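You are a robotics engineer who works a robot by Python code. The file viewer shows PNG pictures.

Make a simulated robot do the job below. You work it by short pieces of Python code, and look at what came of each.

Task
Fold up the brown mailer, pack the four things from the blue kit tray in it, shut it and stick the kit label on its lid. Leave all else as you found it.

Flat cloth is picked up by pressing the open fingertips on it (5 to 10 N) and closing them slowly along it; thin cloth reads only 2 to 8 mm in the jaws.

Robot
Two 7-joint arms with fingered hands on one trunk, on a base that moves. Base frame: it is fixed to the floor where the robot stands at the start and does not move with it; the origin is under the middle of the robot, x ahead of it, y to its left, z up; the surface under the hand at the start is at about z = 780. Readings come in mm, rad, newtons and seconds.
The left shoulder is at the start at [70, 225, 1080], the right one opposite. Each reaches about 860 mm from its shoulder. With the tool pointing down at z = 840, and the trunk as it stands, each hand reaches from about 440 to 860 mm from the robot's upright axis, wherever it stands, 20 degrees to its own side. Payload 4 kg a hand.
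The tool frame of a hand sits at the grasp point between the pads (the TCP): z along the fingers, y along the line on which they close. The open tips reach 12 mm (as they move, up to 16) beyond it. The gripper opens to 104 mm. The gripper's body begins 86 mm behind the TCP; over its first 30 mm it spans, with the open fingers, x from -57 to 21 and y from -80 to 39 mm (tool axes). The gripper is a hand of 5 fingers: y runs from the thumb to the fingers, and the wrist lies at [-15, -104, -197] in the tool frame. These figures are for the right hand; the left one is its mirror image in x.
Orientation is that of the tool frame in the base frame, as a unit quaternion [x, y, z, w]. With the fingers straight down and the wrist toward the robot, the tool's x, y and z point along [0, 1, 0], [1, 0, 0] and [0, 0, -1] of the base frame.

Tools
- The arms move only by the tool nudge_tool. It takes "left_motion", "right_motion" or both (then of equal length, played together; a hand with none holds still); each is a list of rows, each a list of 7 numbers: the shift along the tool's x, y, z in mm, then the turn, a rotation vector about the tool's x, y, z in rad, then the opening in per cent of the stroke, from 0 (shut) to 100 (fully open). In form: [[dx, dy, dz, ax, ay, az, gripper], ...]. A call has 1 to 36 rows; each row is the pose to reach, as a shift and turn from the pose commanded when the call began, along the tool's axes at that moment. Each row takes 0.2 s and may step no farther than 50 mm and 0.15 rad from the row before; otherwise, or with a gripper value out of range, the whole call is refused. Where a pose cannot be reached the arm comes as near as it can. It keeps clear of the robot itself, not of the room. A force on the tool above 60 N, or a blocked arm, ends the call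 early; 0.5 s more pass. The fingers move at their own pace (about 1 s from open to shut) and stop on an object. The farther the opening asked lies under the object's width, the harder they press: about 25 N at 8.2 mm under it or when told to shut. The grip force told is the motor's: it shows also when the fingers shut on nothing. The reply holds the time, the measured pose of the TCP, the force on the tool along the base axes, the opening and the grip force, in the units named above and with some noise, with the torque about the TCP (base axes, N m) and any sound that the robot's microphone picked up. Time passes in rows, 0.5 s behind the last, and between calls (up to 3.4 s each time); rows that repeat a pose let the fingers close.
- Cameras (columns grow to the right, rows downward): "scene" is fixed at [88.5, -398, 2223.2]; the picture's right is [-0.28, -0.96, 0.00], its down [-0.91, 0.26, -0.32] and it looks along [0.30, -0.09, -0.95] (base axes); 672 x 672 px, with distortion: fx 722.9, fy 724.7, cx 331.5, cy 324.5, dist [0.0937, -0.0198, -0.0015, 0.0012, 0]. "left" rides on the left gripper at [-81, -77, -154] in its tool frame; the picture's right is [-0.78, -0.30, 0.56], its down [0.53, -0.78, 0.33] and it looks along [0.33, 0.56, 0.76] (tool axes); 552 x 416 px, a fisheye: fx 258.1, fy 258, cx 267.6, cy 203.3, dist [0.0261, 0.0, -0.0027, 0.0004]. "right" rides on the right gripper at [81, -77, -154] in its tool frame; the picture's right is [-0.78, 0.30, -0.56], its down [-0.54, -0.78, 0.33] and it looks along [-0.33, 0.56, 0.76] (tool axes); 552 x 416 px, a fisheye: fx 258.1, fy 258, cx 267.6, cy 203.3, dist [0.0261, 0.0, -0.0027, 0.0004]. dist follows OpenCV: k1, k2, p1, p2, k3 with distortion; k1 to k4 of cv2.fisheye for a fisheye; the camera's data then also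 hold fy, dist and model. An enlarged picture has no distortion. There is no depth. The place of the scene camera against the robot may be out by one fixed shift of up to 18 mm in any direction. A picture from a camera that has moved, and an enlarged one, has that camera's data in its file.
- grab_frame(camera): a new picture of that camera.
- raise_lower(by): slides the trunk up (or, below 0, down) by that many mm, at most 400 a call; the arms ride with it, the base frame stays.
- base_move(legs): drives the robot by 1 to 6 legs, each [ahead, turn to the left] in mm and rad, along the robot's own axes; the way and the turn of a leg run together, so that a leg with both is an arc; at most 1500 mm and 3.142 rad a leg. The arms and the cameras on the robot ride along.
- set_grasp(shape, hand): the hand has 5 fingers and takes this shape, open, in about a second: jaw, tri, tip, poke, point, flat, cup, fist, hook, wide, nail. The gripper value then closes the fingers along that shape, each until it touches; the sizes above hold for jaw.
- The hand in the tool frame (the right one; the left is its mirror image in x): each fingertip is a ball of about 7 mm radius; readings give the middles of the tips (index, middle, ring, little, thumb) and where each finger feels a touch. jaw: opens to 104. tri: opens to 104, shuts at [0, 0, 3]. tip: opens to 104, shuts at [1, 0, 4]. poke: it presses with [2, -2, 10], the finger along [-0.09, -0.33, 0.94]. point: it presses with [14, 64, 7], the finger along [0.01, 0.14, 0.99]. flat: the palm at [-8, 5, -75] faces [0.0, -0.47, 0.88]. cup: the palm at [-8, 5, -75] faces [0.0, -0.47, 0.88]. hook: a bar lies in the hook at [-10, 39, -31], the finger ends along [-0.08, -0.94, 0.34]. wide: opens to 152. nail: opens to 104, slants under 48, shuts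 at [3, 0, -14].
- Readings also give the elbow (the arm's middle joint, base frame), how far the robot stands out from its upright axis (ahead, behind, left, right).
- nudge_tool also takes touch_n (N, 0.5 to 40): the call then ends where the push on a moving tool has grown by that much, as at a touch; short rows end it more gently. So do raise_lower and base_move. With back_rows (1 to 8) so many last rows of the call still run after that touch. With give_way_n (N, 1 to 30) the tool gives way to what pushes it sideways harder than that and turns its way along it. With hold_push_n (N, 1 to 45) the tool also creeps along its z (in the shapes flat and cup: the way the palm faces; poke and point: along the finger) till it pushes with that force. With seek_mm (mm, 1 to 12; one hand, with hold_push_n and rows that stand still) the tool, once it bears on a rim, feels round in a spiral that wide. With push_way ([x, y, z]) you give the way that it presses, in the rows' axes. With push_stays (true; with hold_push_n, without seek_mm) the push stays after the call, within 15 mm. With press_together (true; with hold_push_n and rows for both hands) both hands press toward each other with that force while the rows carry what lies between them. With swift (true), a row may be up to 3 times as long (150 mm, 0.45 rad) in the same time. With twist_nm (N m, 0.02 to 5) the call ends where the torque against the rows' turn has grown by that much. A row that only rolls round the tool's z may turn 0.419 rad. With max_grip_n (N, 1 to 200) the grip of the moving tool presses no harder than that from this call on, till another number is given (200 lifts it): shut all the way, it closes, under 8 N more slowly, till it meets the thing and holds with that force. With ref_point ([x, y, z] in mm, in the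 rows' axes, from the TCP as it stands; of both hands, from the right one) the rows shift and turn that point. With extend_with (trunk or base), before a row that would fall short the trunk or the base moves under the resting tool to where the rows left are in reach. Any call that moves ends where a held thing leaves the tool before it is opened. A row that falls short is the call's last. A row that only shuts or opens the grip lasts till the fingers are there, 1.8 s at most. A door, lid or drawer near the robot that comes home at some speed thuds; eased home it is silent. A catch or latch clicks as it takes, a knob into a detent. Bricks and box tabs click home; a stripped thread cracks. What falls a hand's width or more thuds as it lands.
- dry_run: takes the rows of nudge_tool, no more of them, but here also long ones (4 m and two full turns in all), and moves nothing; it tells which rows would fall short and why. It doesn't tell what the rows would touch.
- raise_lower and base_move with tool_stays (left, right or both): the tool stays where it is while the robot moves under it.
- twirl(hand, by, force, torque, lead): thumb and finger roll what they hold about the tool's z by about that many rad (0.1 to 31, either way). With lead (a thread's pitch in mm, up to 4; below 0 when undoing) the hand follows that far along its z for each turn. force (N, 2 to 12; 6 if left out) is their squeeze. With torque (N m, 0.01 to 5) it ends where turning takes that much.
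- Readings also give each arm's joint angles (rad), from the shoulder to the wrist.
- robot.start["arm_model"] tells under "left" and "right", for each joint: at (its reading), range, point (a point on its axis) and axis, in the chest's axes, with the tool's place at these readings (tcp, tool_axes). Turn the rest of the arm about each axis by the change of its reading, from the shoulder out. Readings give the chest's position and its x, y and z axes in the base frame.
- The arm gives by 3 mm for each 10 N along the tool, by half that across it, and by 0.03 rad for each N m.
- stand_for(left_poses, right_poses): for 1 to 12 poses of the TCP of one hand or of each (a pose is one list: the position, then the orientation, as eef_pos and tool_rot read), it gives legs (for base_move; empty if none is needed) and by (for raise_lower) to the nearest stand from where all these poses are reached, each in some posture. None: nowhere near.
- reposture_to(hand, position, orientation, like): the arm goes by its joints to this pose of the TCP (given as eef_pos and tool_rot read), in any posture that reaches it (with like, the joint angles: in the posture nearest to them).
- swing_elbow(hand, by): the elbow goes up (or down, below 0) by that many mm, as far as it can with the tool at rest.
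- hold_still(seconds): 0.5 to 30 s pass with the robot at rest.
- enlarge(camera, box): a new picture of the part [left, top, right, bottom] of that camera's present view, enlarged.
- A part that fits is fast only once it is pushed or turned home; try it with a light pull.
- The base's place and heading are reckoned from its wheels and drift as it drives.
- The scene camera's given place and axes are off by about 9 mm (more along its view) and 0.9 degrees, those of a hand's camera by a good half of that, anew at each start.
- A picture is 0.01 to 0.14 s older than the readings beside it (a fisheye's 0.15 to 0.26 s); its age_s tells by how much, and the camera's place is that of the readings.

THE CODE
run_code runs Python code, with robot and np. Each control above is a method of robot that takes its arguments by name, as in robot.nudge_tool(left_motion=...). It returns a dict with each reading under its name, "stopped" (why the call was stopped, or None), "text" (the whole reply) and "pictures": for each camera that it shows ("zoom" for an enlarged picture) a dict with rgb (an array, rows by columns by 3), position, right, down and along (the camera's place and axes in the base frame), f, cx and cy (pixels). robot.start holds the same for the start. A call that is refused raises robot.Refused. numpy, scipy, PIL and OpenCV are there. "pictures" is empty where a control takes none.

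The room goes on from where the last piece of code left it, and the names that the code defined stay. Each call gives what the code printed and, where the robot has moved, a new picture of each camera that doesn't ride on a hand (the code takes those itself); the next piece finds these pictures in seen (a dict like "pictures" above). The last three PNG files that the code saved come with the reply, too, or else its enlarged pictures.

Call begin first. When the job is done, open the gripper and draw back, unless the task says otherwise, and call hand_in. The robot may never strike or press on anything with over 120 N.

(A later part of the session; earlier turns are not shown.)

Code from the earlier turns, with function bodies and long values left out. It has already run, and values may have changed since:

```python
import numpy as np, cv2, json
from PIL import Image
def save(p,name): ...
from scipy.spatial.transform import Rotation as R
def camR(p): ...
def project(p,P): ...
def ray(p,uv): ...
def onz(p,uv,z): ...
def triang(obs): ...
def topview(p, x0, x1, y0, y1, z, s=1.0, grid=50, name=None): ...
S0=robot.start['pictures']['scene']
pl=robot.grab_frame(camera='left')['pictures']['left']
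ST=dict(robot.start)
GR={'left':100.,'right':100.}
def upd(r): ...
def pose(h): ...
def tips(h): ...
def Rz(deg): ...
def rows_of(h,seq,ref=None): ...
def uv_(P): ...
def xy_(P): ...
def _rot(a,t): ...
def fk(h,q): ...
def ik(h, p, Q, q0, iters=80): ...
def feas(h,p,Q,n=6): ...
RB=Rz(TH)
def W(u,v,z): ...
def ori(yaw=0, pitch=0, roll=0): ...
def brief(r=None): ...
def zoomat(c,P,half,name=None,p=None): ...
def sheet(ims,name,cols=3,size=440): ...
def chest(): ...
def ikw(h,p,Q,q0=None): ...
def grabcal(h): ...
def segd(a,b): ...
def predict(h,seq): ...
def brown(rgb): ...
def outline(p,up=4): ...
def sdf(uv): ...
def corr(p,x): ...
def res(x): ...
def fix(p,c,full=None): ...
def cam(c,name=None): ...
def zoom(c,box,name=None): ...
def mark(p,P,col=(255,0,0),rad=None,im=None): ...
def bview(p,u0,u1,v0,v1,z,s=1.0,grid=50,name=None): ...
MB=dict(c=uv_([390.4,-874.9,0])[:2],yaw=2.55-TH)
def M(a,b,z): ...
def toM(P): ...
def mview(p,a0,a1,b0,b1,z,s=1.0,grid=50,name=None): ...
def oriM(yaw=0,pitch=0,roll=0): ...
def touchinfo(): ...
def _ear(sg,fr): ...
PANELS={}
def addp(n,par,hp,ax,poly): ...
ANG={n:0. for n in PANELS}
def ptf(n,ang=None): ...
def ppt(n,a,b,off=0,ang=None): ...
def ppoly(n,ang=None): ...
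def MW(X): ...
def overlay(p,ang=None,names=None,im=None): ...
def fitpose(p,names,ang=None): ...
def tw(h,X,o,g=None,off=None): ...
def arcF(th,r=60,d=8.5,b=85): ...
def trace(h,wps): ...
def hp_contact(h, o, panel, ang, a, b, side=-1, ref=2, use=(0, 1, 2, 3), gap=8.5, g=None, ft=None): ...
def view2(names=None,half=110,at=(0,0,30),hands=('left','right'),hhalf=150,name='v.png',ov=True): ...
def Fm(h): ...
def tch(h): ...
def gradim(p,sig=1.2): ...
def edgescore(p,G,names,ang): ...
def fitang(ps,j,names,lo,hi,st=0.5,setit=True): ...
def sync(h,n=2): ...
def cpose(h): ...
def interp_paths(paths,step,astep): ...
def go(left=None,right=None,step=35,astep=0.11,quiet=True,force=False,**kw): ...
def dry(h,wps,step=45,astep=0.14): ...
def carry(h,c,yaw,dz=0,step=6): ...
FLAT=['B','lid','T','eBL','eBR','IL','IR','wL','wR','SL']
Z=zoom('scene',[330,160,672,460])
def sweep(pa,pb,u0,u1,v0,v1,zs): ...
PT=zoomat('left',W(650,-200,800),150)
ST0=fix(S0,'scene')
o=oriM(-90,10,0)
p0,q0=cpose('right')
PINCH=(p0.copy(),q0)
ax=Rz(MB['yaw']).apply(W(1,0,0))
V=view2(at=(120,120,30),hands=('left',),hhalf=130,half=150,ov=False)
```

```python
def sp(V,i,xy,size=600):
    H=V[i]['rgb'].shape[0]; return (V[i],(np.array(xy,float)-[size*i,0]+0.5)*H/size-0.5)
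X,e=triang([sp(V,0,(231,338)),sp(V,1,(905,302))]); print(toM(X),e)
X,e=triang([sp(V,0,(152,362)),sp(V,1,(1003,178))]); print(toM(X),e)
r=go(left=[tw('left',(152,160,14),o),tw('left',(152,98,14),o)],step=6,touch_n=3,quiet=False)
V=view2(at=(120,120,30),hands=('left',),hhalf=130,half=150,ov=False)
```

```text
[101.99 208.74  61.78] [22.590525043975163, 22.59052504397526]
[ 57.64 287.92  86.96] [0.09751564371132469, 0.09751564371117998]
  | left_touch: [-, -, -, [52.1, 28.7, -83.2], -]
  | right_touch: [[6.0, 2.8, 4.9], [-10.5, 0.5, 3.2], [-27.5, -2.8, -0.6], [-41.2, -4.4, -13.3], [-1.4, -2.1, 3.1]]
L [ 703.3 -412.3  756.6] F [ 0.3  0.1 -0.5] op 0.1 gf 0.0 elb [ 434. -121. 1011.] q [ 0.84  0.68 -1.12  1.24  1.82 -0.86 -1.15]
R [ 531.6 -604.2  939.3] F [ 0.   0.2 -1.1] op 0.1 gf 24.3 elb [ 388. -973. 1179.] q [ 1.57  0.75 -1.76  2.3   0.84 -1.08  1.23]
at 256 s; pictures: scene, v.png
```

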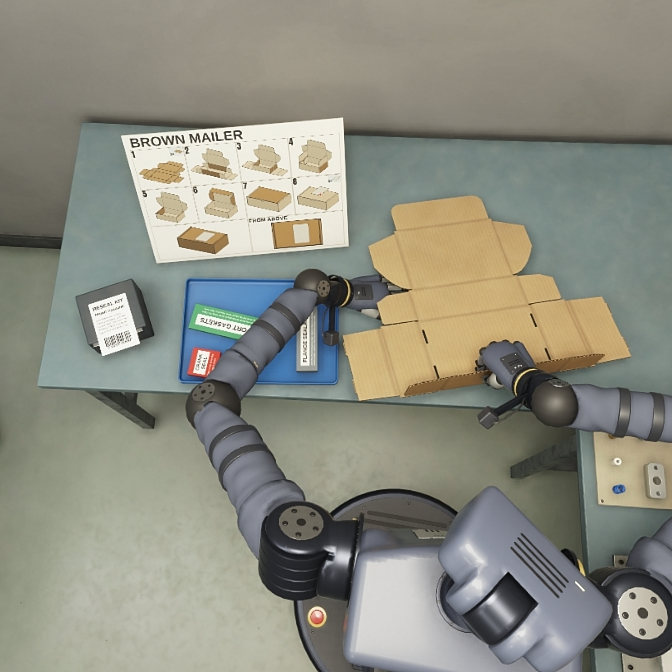

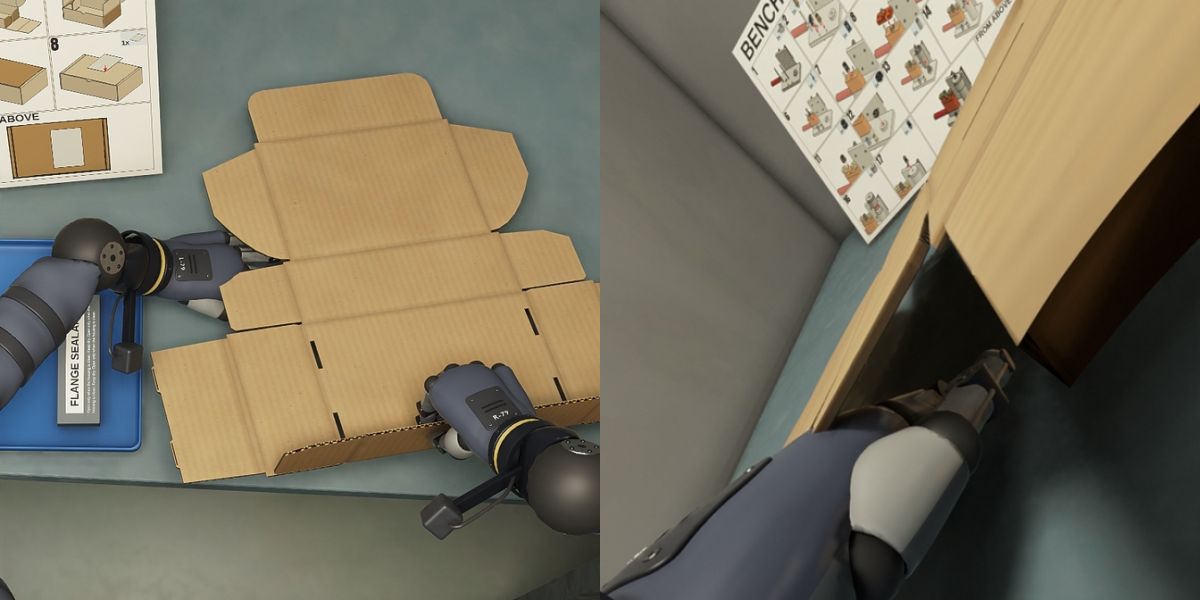

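```python
p0,q0=PINCH
r=go(right=[(p0+[0,0,45]+ax*3+W(0,-4,0),q0,0),(p0+[0,0,2]+W(0,-6,0),q0,0)],step=6,quiet=False)
V=view2(at=(60,80,30),hands=('left',),hhalf=150,half=160,ov=False)
```

```text
| right_touch: [[6.1, 2.1, 4.7], [-9.8, -0.8, 3.6], [-26.9, -2.4, -0.2], [-41.3, -6.3, -13.5], [-0.5, -1.4, 2.0]]
L [ 703.3 -411.7  756.4] F [-0.2  0.3 -0.9] op 0.1 gf 0.1 elb [ 434. -121. 1011.] q [ 0.84  0.68 -1.12  1.24  1.82 -0.86 -1.15]
R [ 521.4 -612.   835.1] F [ 0.5 -0.8  0.8] op 0.1 gf 25.2 elb [ 389. -964. 1120.] q [ 1.36  0.7  -1.91  2.23  0.49 -1.07  1.32]
at 260 s; pictures: scene, v.png
```

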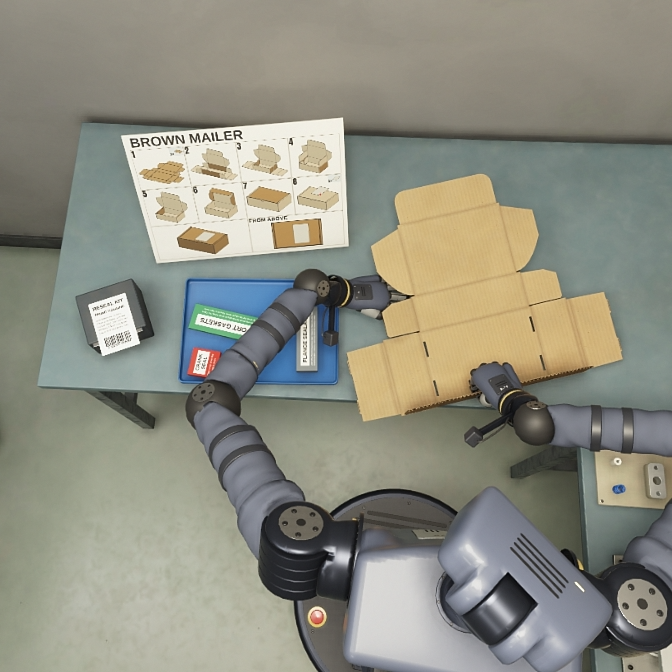

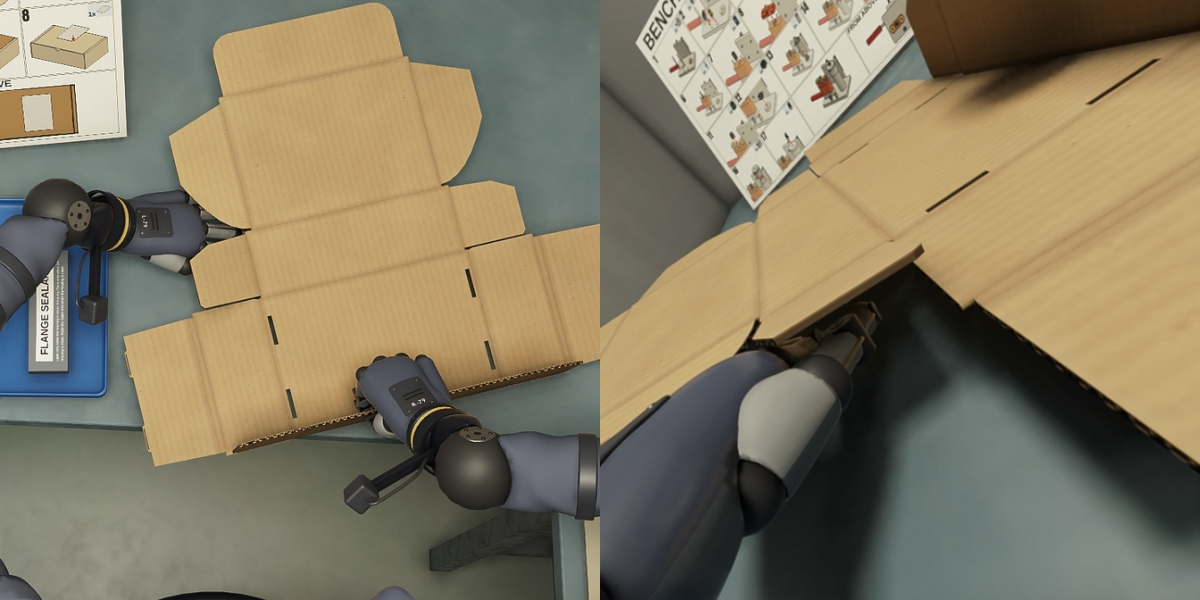

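```python
p0,q0=cpose('right')
r=go(right=[(p0,q0,20),(p0,q0,40),(p0,q0,45)]); 
r=go(right=[(p0+[0,0,75],q0,45)],step=15)
V=view2(at=(60,80,30),hands=('left',),hhalf=150,half=160,ov=False,name='v0.png')
upd(robot.set_grasp(shape='poke',hand='right')); GR['right']=0
o=oriM(45,10,0)
r=go(right=[tw('right',(-5,25,110),o)],quiet=False)
V=view2(at=(0,50,30),hands=('left',),hhalf=150,half=160,ov=False)
```

```text
| left_touch: [[-14.8, 38.1, -81.0], -, -, -, -]
L [ 703.3 -411.1  758.3] F [ 0.2 -0.7 -0.4] op 0.1 gf 0.0 elb [ 434. -121. 1008.] q [ 0.84  0.68 -1.12  1.24  1.82 -0.86 -1.15]
R [ 594.5 -610.3  892.2] F [-0.7  0.2  0. ] op 0.0 gf 0.1 elb [ 382. -978. 1191.] q [ 1.64  0.75 -2.03  1.97  1.16 -0.38  0.37]
at 267 s; pictures: scene, v0.png, v.png
```

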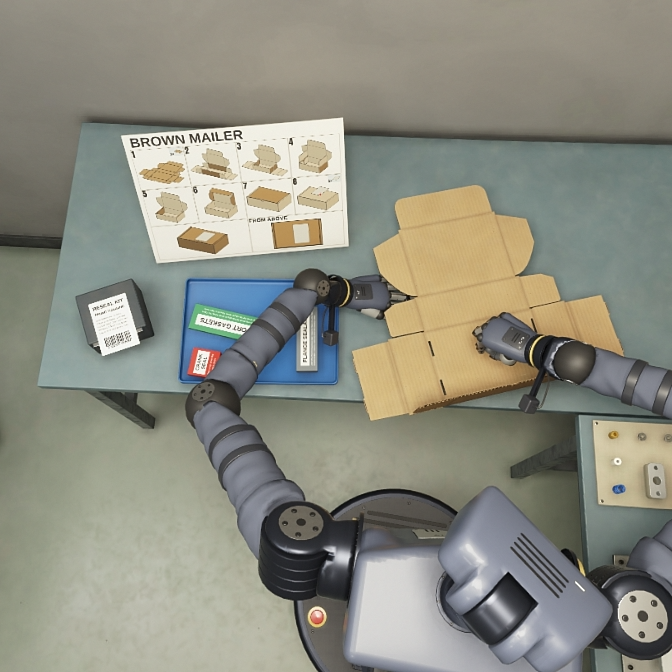

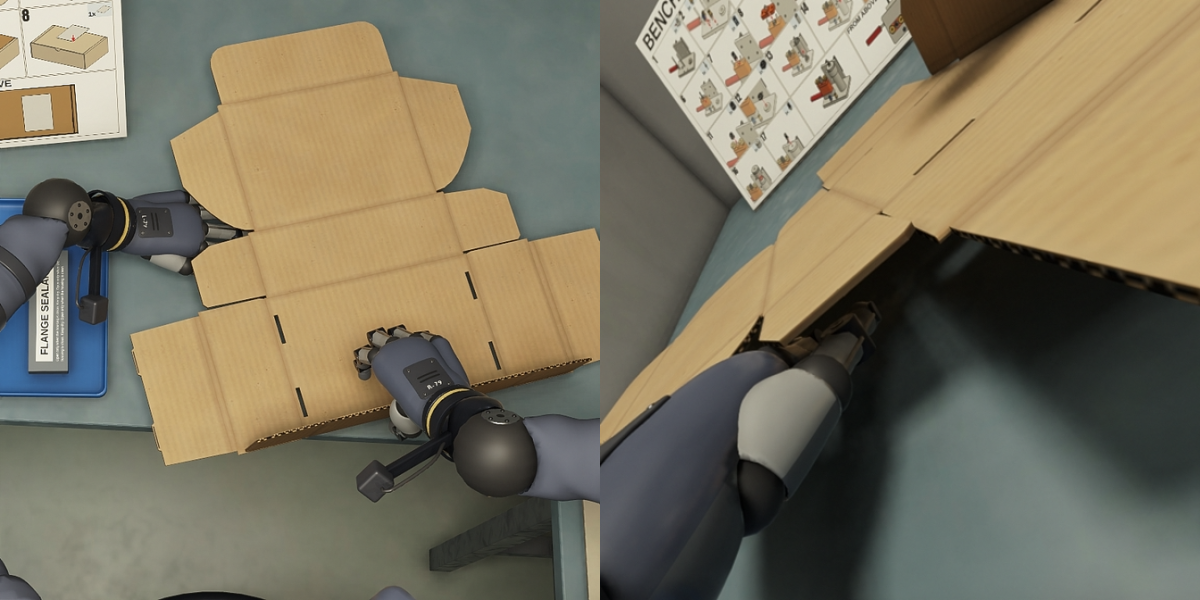

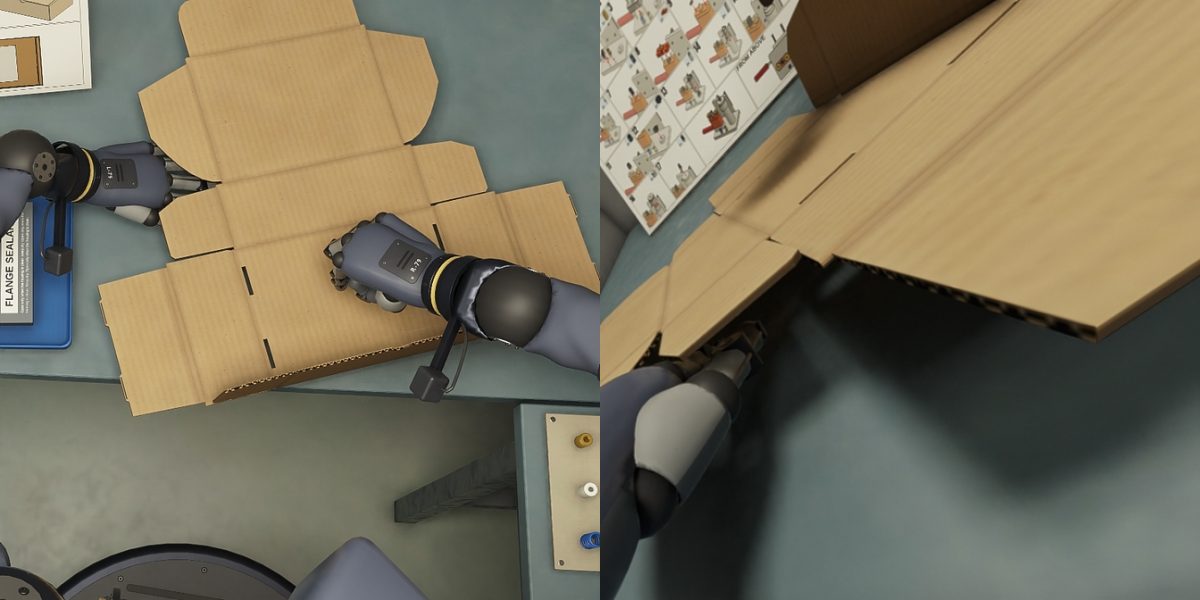

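```python
r=go(right=[tw('right',(5,25,60),o)],step=10)
r=go(right=[tw('right',(5,25,30),o)],step=4,touch_n=8); print(Fm('left'),Fm('right'),toM(tips('right'))[0])
r=go(right=[tw('right',(5,25,6),o)],step=3,touch_n=10); print(Fm('left'),Fm('right'),toM(tips('right'))[0],tch('left'))
V=view2(at=(60,50,30),hands=('left',),hhalf=150,half=160,ov=False)
```

```text
[ 0.2  0.2 -0.9] [-0.3  0.3  1.5] [ 5.16 23.87 29.08]
STOPPED: stopped in row 8 (right hand): the force on the tool changed by as much as was asked; the commanded pose now l
[ 1.8  1.1 -2.6] [-1.2 -0.9  6.3] [ 5.54 21.61 20.16]  [[-13.8, 71.1, -60.9], -, [30.8, 46.2, -75.4], -, -]
at 274 s; pictures: scene, v.png
```

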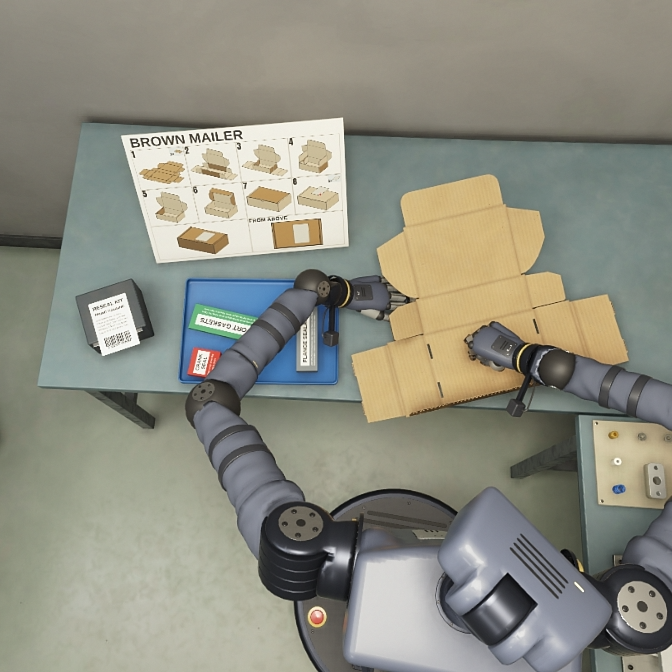

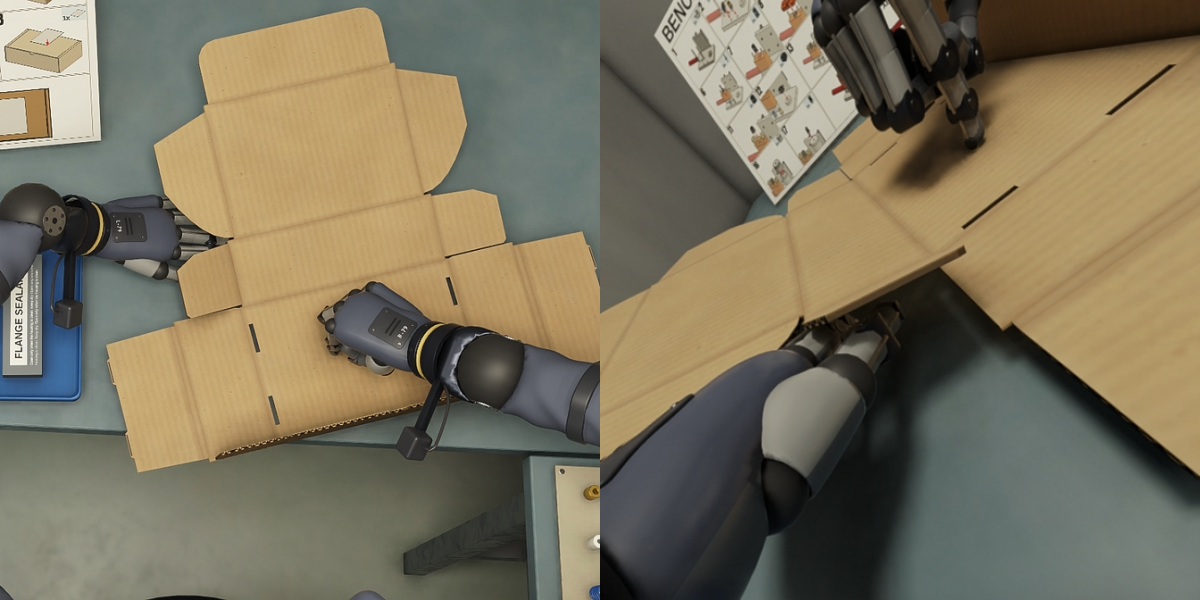

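```python
p0,q0=cpose('right')
dn=list(q0.inv().apply([0,0,-1.]))
r=go(right=[(p0,q0,0)]*12,hold_push_n=20,push_stays=True,push_way=dn,quiet=False); print(toM(tips('right'))[0])
Z=zoom('scene',[330,160,672,460]); fitpose(Z,['IL','IR','SL','SR']); 
V=view2(at=(60,50,30),hands=('left',),hhalf=150,half=160,ov=False)
fitang(V[:1],'B',['B','lid','T','eBR','wR'],0,45)
print(toM(tips('left')).round(),toM(tips('right'))[0]); Image.fromarray(overlay(Z)).save('ov.png')
```

```text
| left_mean force: [1.25, 1.45, -4.45]
  | left_touch: [[-14.1, 87.8, -44.8], [9.8, 65.7, -65.7], -, -, [-47.9, 62.8, -48.1]]
  | right_mean force: [-0.57, -4.16, 15.88]
  | right_still pressing with: 20
  | right_touch: [[4.1, 2.6, 11.0], -, -, -, -]
L [ 702.3 -412.   755.2] F [ 1.7  1.6 -3.4] op 95.6 gf 0.1 elb [ 436. -118. 1010.] q [ 0.85  0.68 -1.13  1.24  1.81 -0.85 -1.14]
R [ 606.6 -609.9  792.9] F [ 3.5 -3.1 18.5] op 0.0 gf 0.2 elb [ 392. -959. 1122.] q [ 1.38  0.68 -2.    1.76  0.94 -0.25  0.41]
[ 8.34 23.25 11.2 ]
pose [ 608.93 -642.91   15.79] inliers 0.20224719101123595
B = 29.5 per view [29.5]
[[133. 107.  14.]
 [153.  95.  11.]
 [177. 100.  16.]
 [202. 124.  23.]
 [108. 151.  31.]] [ 6.82 34.34 11.2 ]
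at 278 s; pictures: scene, v.png, ov.png
```

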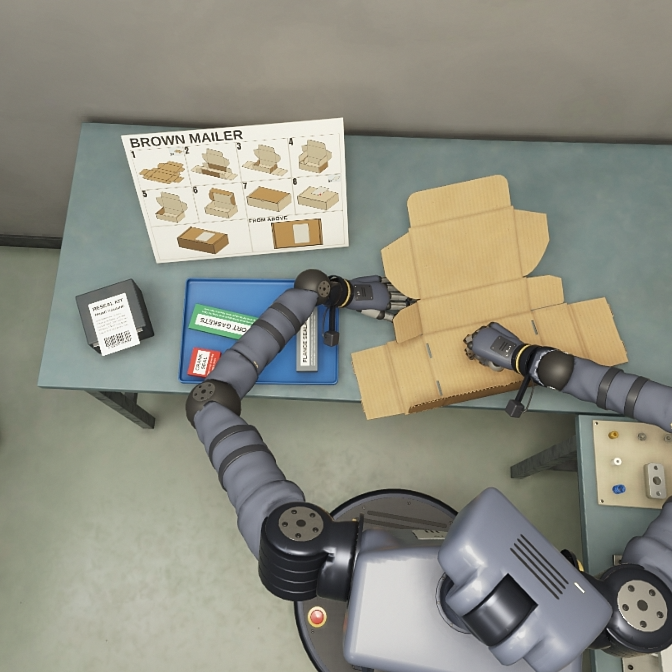

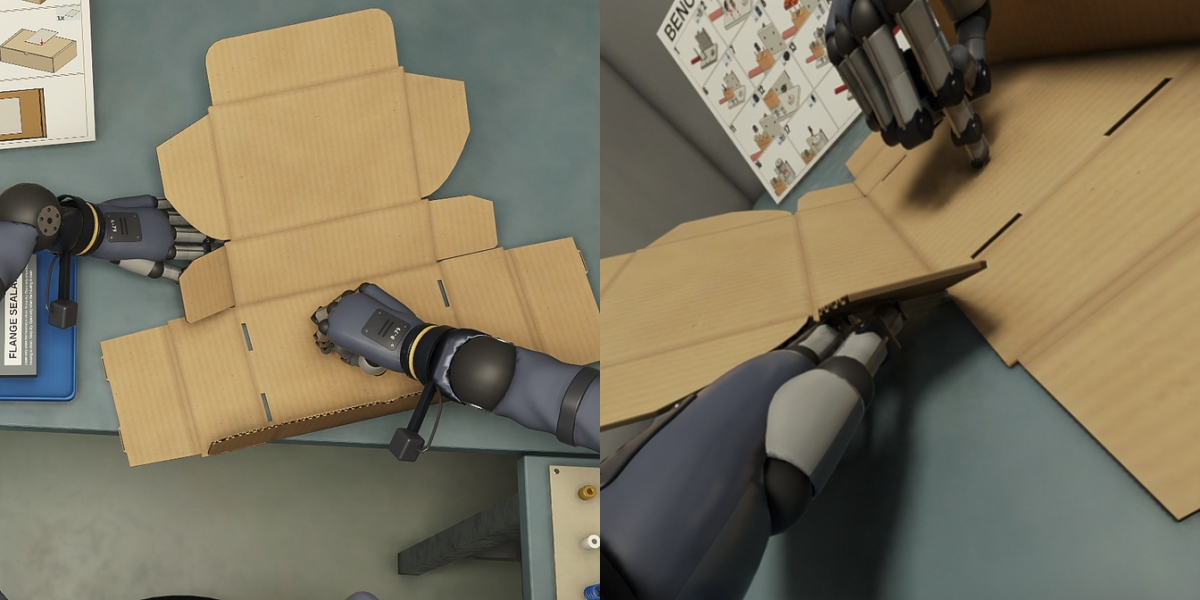

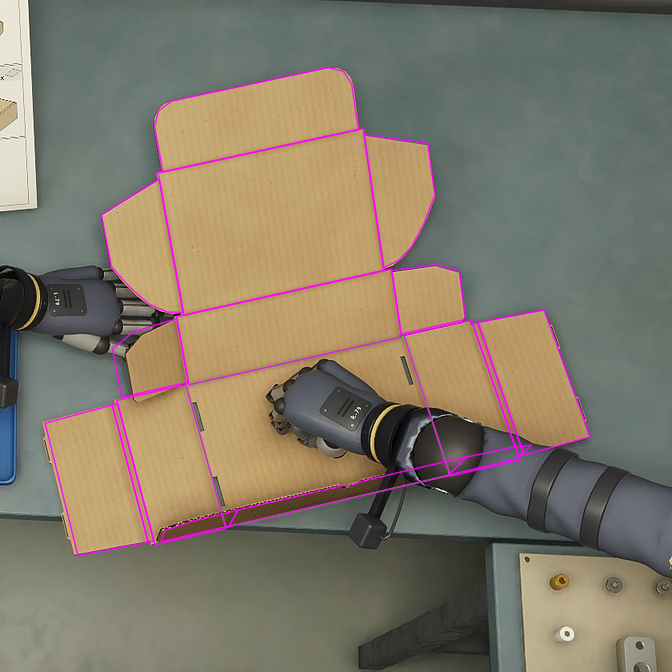

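```python
FT_FLAT_L=np.array([[-10.6,93.7,-21.1],[11.2,106.1,-18.8],[33.7,97,-24.1],[54,72.8,-33],[-41.2,57.2,-47]])
for th,yw,gp in((42,-97,20),(55,-102,15),(68,-108,11),(80,-112,9)):
    o=oriM(yw,10,0)
    w=hp_contact('left',o,'B',{'B':th},78+52,100,ref=0,use=(0,),gap=gp,ft=FT_FLAT_L)
    r=go(left=[w],step=4,astep=0.03); print(th,Fm('left'),Fm('right'),toM(tips('left'))[[0,4]].round().tolist(),tch('left'))
    if r['stopped'] or np.linalg.norm(Fm('left'))>10: break
V=view2(at=(60,50,60),hands=('left',),hhalf=150,half=160,ov=False)
fitang(V[:1],'B',['B','lid','T','eBR','wR'],40,100)
```

```text
42 [ 2.5  6.3 -4.6] [ 1.9 -4.5 18.7] [[126.0, 103.0, 17.0], [102.0, 148.0, 34.0]]  [[-15.9, 86.5, -41.7], [7.5, 63.9, -68.9], -, -, [-50.0, 62.5, -48.3]]
55 [ 3.3  2.1 -4.3] [-1.6 -5.1 20.7] [[116.0, 100.0, 35.0], [97.0, 148.0, 50.0]]  [[-16.7, 84.7, -44.5], -, -, -, [-47.7, 63.3, -48.0]]
68 [ 3.3 -0.8 -2.1] [-2.4 -6.1 20.8] [[104.0, 98.0, 45.0], [89.0, 149.0, 61.0]]  [[-18.9, 87.6, -39.9], -, -, -, [-50.5, 62.7, -47.9]]
80 [ 3.2  1.1 -3. ] [-2.9 -5.4 19. ] [[94.0, 97.0, 52.0], [82.0, 148.0, 69.0]]  [[-16.3, 102.0, -22.8], -, -, -, [-49.9, 61.8, -48.3]]
B = 79.5 per view [79.5]
at 283 s; pictures: scene, v.png
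```

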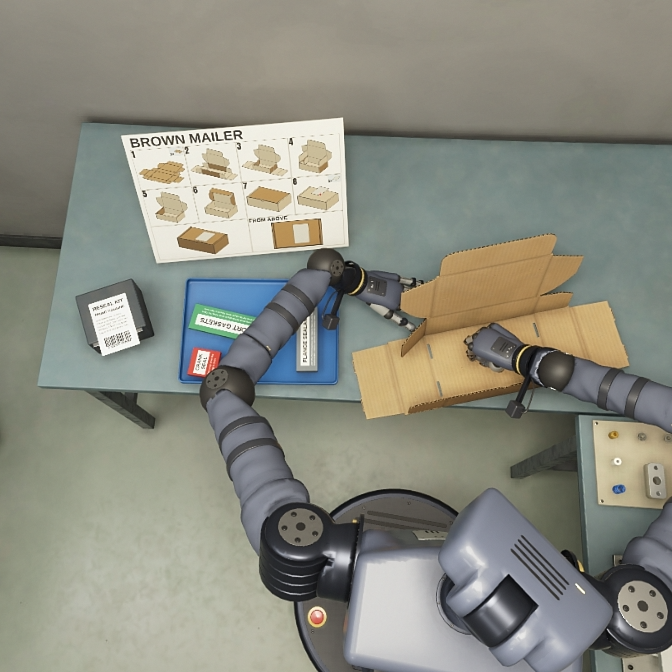

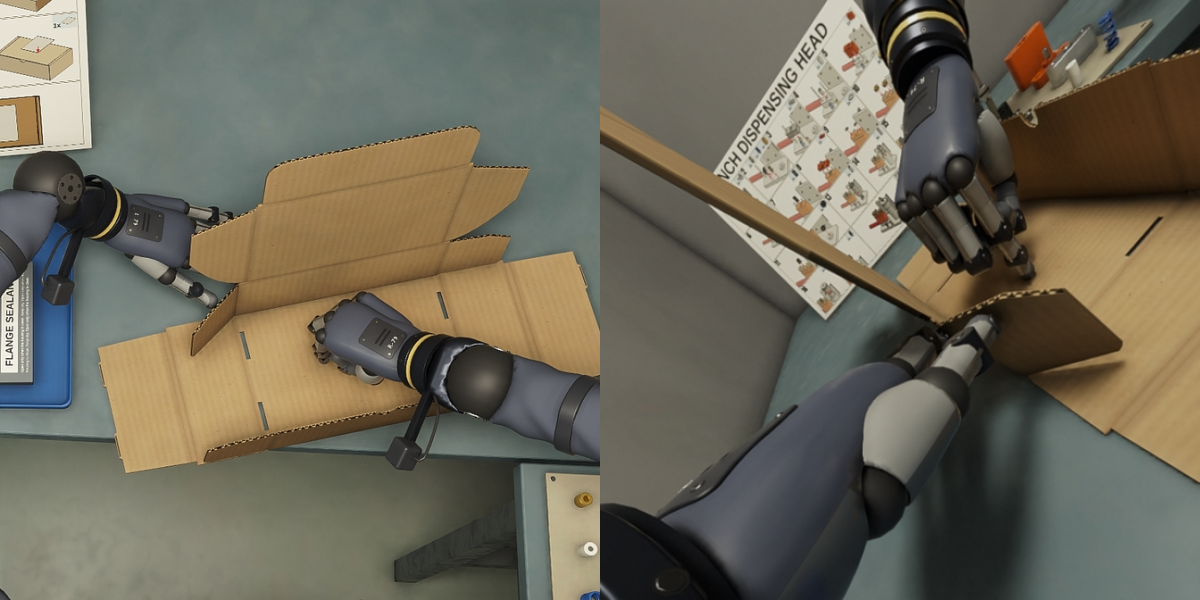

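```python
def chk(h,w,ft=None,q0=None):
    q,e,pts=ikw(h,w[0],w[1],q0); ft=np.array(ST[h+'_fingertips']) if ft is None else ft
    sx=-1 if h=='left' else 1
    print('  q',q,'e',round(e,3),'elb',pts[3].round(),'wrist',pts[5].round(),'camM',toM(w[0]+w[1].apply([81*sx,-77,-154])).round(),'tips',toM(w[0]+w[1].apply(ft)).round().astype(int).tolist())
    return q
for th,yw,pt,rl,rr,b in((80,-122,10,-10,55,97),(100,-122,10,-10,58,85),(100,-115,5,-20,58,85),(130,-110,5,-20,65,40),(130,-110,5,-20,65,0)):
    o=oriM(yw,pt,rl); w=hp_contact('left',o,'B',{'B':th},78+rr,b,ref=0,use=(0,1,2,3),gap=9,ft=FT_FLAT_L); print(th,yw,pt,rl); chk('left',w,FT_FLAT_L)
```

```text
80 -122 10 -10
  q [ 1.1   0.32 -1.17  0.59  1.95 -1.5  -1.59] e 0.001 elb [ 504. -238. 1047.] wrist [ 791. -323.  966.] camM [159. 285. 165.] tips [[96, 97, 54], [107, 75, 50], [132, 70, 50], [163, 80, 50], [97, 146, 78]]
100 -122 10 -10
  q [ 1.07  0.37 -1.17  0.76  1.95 -1.45 -1.49] e 0.0 elb [ 497. -221. 1041.] wrist [ 776. -340.  972.] camM [140. 273. 171.] tips [[77, 85, 60], [88, 63, 56], [112, 58, 56], [143, 68, 57], [77, 134, 84]]
100 -115 5 -20
  q [ 1.1   0.37 -1.21  0.77  1.94 -1.48 -1.26] e 0.0 elb [ 500. -221. 1047.] wrist [ 777. -345.  979.] camM [135. 260. 193.] tips [[77, 85, 60], [89, 65, 51], [114, 63, 48], [144, 76, 47], [75, 129, 91]]
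130 -110 5 -20
  q [ 1.04  0.4  -1.22  1.01  1.9  -1.31 -1.04] e 0.0 elb [ 490. -211. 1032.] wrist [ 739. -388.  976.] camM [ 86. 219. 190.] tips [[43, 40, 57], [57, 21, 48], [82, 21, 45], [111, 37, 44], [38, 84, 88]]
130 -110 5 -20
  q [ 1.07  0.27 -1.22  0.87  1.89 -1.31 -1.05] e 0.0 elb [ 500. -252. 1035.] wrist [ 750. -427.  976.] camM [ 86. 179. 190.] tips [[43, 0, 57], [57, -19, 48], [82, -19, 45], [111, -3, 44], [38, 44, 88]]
at 283 s; pictures: none, as the robot has not moved
```

```python
for th,yw,pt,rl,rr,b in((82,-121,10,-10,55,95),(91,-120,9,-12,56,90),(100,-118,8,-15,58,85)):
    o=oriM(yw,pt,rl); w=hp_contact('left',o,'B',{'B':th},78+rr,b,ref=0,use=(0,1,2,3),gap=9,ft=FT_FLAT_L)
    r=go(left=[w],step=4,astep=0.03); print(th,Fm('left'),Fm('right'),toM(tips('left'))[[0,4]].round().tolist(),tch('left'),tch('right'))
    if r['stopped'] or np.linalg.norm(Fm('left'))>10: break
V=view2(at=(60,50,60),hands=('left',),hhalf=150,half=160,ov=False,name='v0.png')
fitang(V[:1],'B',['B','lid','T','eBR','wR'],80,120)
wp=[hp_contact('left',oriM(yw,8,-12),'B',{'B':th},78+62,b,ref=0,use=(0,1,2,3),gap=gp,ft=FT_FLAT_L) for th,yw,b,gp in((85,-115,80,9),(70,-110,75,10),(56,-105,70,14))]
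r=go(left=wp,step=5,astep=0.04); print(Fm('left'),tch('left'))
V=view2(at=(60,50,60),hands=('left',),hhalf=150,half=160,ov=False)
fitang(V[:1],'B',['B','lid','T','eBR','wR'],40,90)
```

```text
82 [ 2.8 -0.9  0.5] [ 1.5 -2.9 18.6] [[92.0, 92.0, 58.0], [92.0, 142.0, 77.0]]  [[-15.5, 104.4, -26.3], -, -, -, -]  [[5.6, 1.2, 8.8], -, -, -, -]
91 [ 3.4 -0.  -0.4] [-0.4 -4.  20.2] [[84.0, 86.0, 63.0], [84.0, 137.0, 81.0]]  [[-16.1, 104.2, -25.1], -, -, -, -]  [[5.0, 2.1, 9.3], -, -, -, -]
100 [ 7.1  3.3 -0.8] [-4.5 -4.9 20.8] [[78.0, 81.0, 62.0], [76.0, 135.0, 84.0]]  [[-13.8, 105.7, -25.4], -, -, -, [-49.1, 61.9, -47.0]]  [[5.3, 2.4, 9.3], -, -, -, -]
B = 106.0 per view [106.]
[ 1.7  5.7 -0.1]  [-, -, -, -, [-47.0, 61.3, -50.2]]
B = 73.5 per view [73.5]
at 290 s; pictures: scene, v0.png, v.png
```

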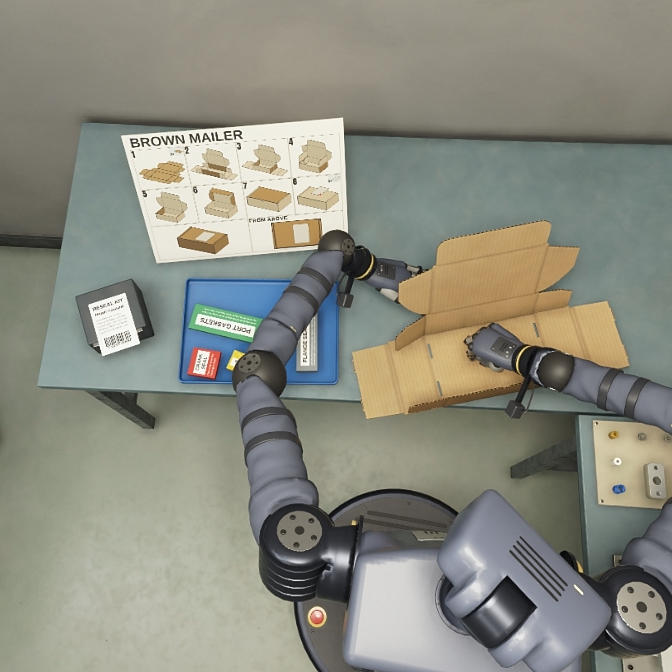

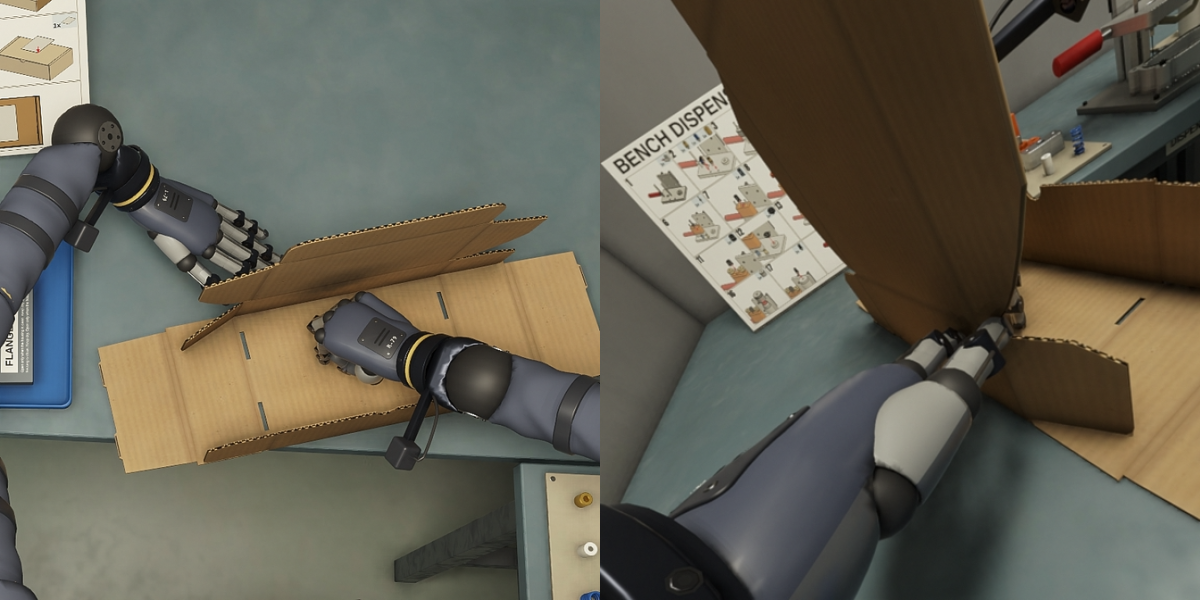

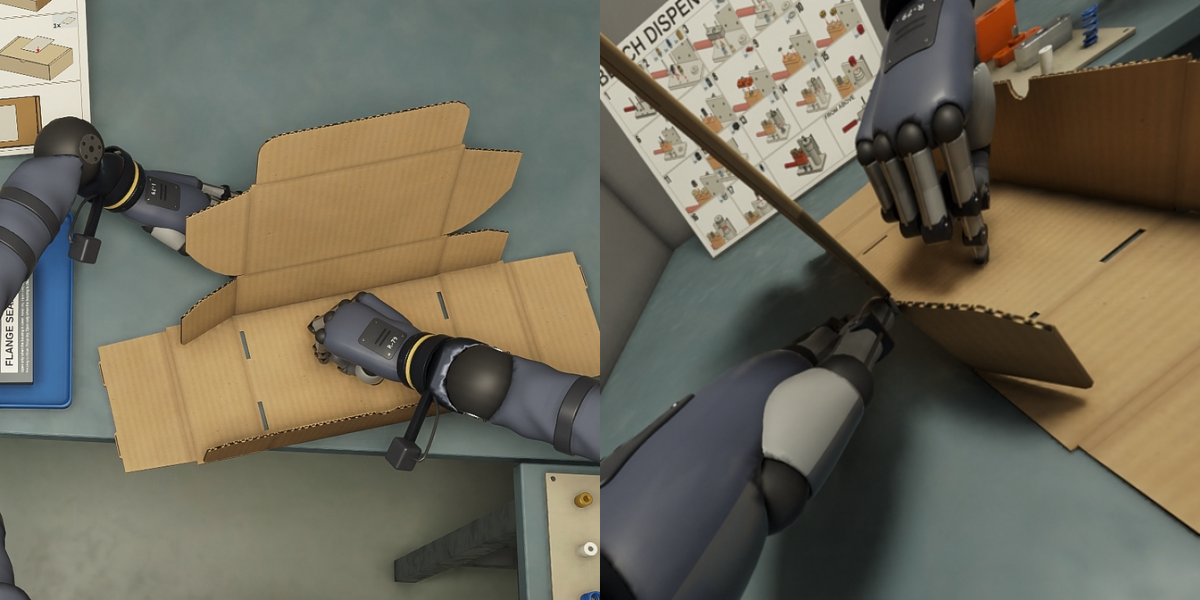

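```python
def mv(d): return Rz(MB['yaw']).apply(RB.apply(d))
p0,q0=cpose('left')
r=go(left=[(p0+mv([6,14,-6]),q0,0)],step=4); print(Fm('left'),tch('left'))
r=go(left=[tw('left',(150,120,35),oriM(-97,10,0),off=FT_FLAT_L[0]),tw('left',(150,215,45),oriM(-90,10,0),off=FT_FLAT_L[0]),tw('left',(100,240,90),oriM(-70,10,0),off=FT_FLAT_L[0])],step=12); print(Fm('left'),tch('left'))
V=view2(at=(80,100,60),hands=('left',),hhalf=150,half=160,ov=False)
fitang(V,'B',['B','lid','T','eBR','wR'],40,90); fitang(V,'eBL',['eBL'],0,50)
sheet([overlay(p) for p in V],'v.png',2,600)
```

```text
[-0.3  0.4 -0.5]  [-, -, -, -, [-47.2, 63.2, -47.6]]
[0.9 0.5 0.4] 
B = 60.0 per view [60. 59.]
eBL = 20.0 per view [20. 20.]
at 297 s; pictures: scene, v.png
```

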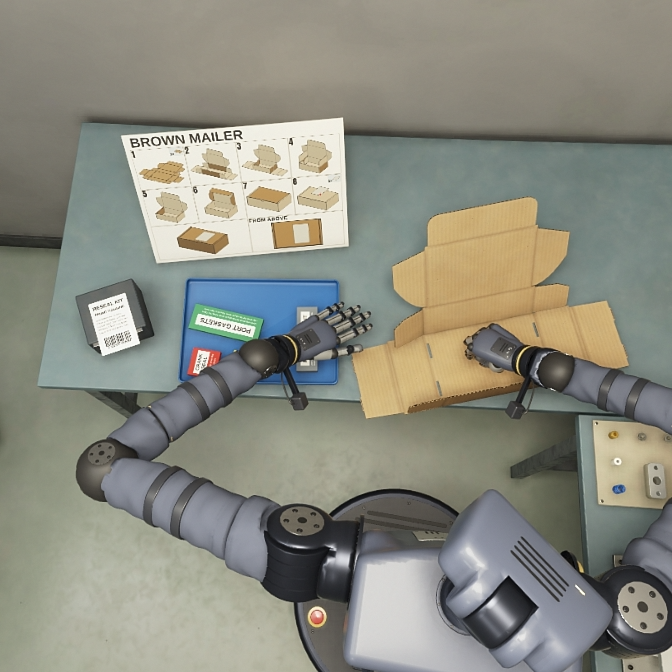

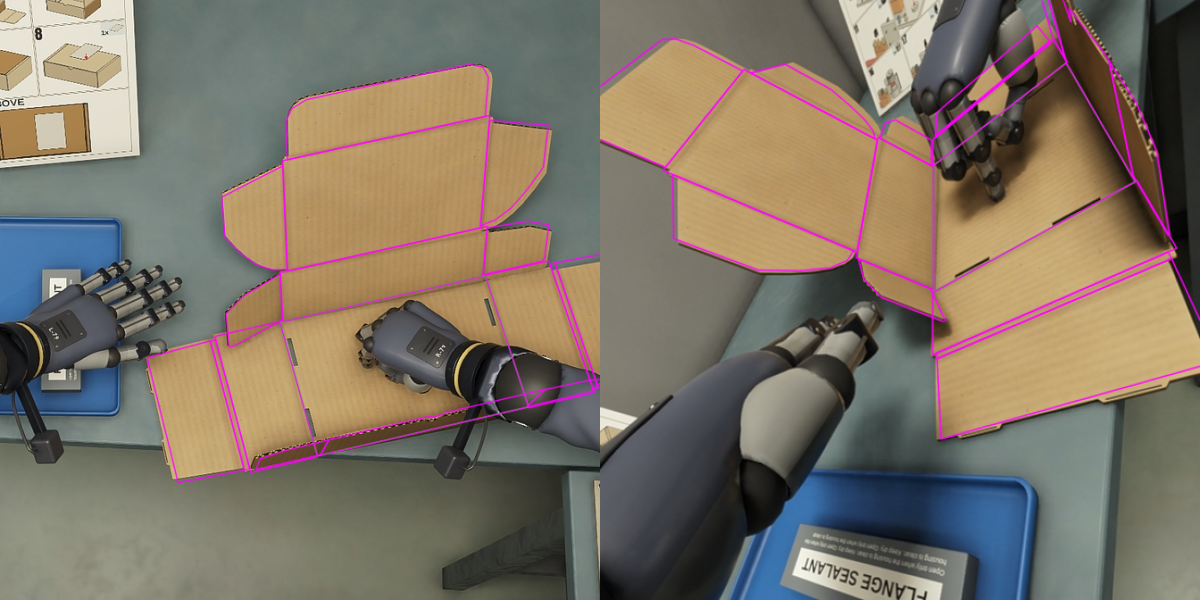

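```python
def fitall(ps,joints=(),names=None,dopose=True,rng_=(4,1.5,6),it=3):
    Gs=[gradim(p,1.5) for p in ps]; names=names or [n for n in PANELS if n[0]!='s']
    def sc(): return sum(edgescore(p,G,names,ANG) for p,G in zip(ps,Gs))
    for k in range(it):
        f=0.5**k
        if dopose:
            for i in range(3):
                v0=MB['c'][i] if i<2 else MB['yaw']; ds=np.linspace(-1,1,9)*(rng_[0] if i<2 else rng_[1])*f; S=[]
                for d in ds:
                    if i<2: MB['c'][i]=v0+d
                    else: MB['yaw']=v0+d
                    S.append(sc())
                if i<2: MB['c'][i]=v0+ds[np.argmax(S)]
                else: MB['yaw']=v0+ds[np.argmax(S)]
        for j in joints:
            v0=ANG[j]; ds=np.linspace(-1,1,13)*rng_[2]*f; S=[]
            for d in ds: ANG[j]=v0+d; S.append(sc())
            ANG[j]=float(v0+ds[np.argmax(S)])
    print('pose',MB['c'].round(1),round(MB['yaw'],2),{j:round(ANG[j],1) for j in joints})
p0,q0=cpose('right')
r=go(right=[(p0+[0,0,25],q0,0)],step=6)
o=oriM(5,3,0)
r=go(right=[tw('right',(-10,35,45),oriM(25,5,0)),tw('right',(-42,45,40),o)],step=12,touch_n=4); print(Fm('right'),tch('right'))
V=view2(at=(20,30,60),hands=('left',),hhalf=170,half=170,ov=False)
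fitall(V,['B','lid','F','eBL'])
sheet([overlay(p) for p in V],'v.png',2,660)
```

```text
[ 0.8 -0.2  0.4]  [-, -, -, -, [1.2, -42.6, -38.6]]
pose [ 603.2 -642.7] 14.2 {'B': 59.0, 'lid': -0.3, 'F': 82.2, 'eBL': 20.8}
at 302 s; pictures: scene, v.png
```

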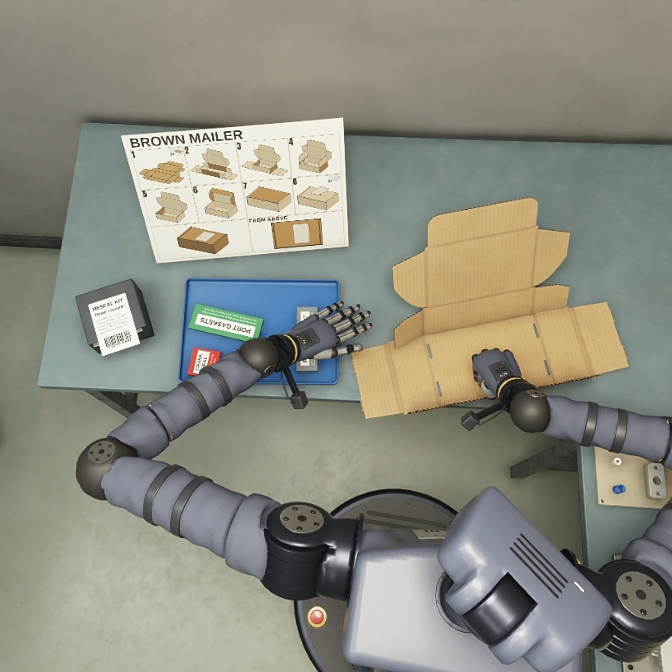

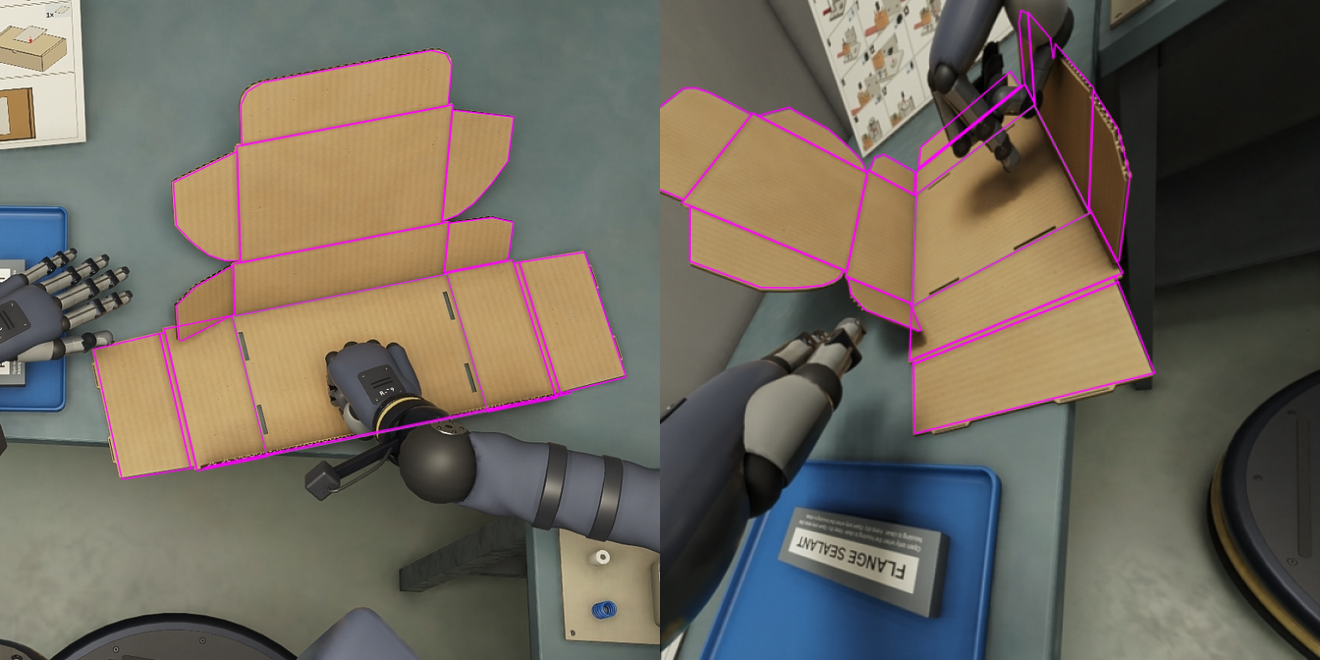

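```python
def hold(h,X,o,N=18,off=None,zs=18):
    r=go(**{h:[tw(h,(X[0],X[1],zs),o,off=off)]},step=8,touch_n=5)
    r=go(**{h:[tw(h,(X[0],X[1],4),o,off=off)]},step=2.5,touch_n=4)
    p0,q0=cpose(h)
    r=go(**{h:[(p0,q0,GR[h])]*9},hold_push_n=N,push_stays=True,push_way=list(q0.inv().apply([0,0,-1.])))
    print('hold',h,toM(tips(h))[0].round(1),Fm(h),tch(h))
o=oriM(0,3,0)
r=go(right=[tw('right',(-30,45,40),o)],step=5)
hold('right',(-30,45),o,20)
wp=[tw('left',(150,225,55),oriM(-92,10,0),off=FT_FLAT_L[0]),tw('left',(152,130,42),oriM(-100,10,0),off=FT_FLAT_L[0]),tw('left',(140,60,42),oriM(-105,10,-5),off=FT_FLAT_L[0])]
for w in wp: chk('left',w,FT_FLAT_L)
r=go(left=wp[:1],step=15); r=go(left=wp[1:],step=8,touch_n=3); print(Fm('left'),tch('left'))
V=view2(at=(60,50,60),hands=('left',),hhalf=150,half=160,ov=False)
```

```text
STOPPED: stopped in row 4 (right hand): the force on the tool changed by as much as was asked; the commanded pose now l
hold right [-33.3  44.8  10.3] [ 1.2 -2.3 20. ]  [[5.8, 0.1, 9.1], -, -, -, [0.8, -55.0, -52.5]]
  q [ 0.83  0.97 -1.09  1.36  2.01 -0.93 -1.27] e 0.001 elb [ 392.  -47. 1052.] wrist [ 671. -162.  975.] camM [ 86. 419. 156.] tips [[150, 225, 55], [171, 212, 55], [194, 221, 59], [215, 245, 63], [121, 266, 74]]
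  q [ 0.94  0.67 -1.13  1.1   1.94 -1.03 -1.32] e 0.0 elb [ 452. -127. 1030.] wrist [ 728. -252.  961.] camM [116. 331. 143.] tips [[152, 130, 42], [171, 114, 42], [195, 120, 46], [220, 141, 50], [129, 175, 61]]
  q [ 1.04  0.41 -1.16  0.8   1.94 -1.17 -1.37] e 0.001 elb [ 490. -207. 1031.] wrist [ 768. -326.  959.] camM [133. 261. 149.] tips [[140, 60, 42], [157, 42, 40], [182, 45, 42], [209, 64, 45], [123, 107, 64]]
[0.1 0.4 0.3]
at 318 s; pictures: scene, v.png
```

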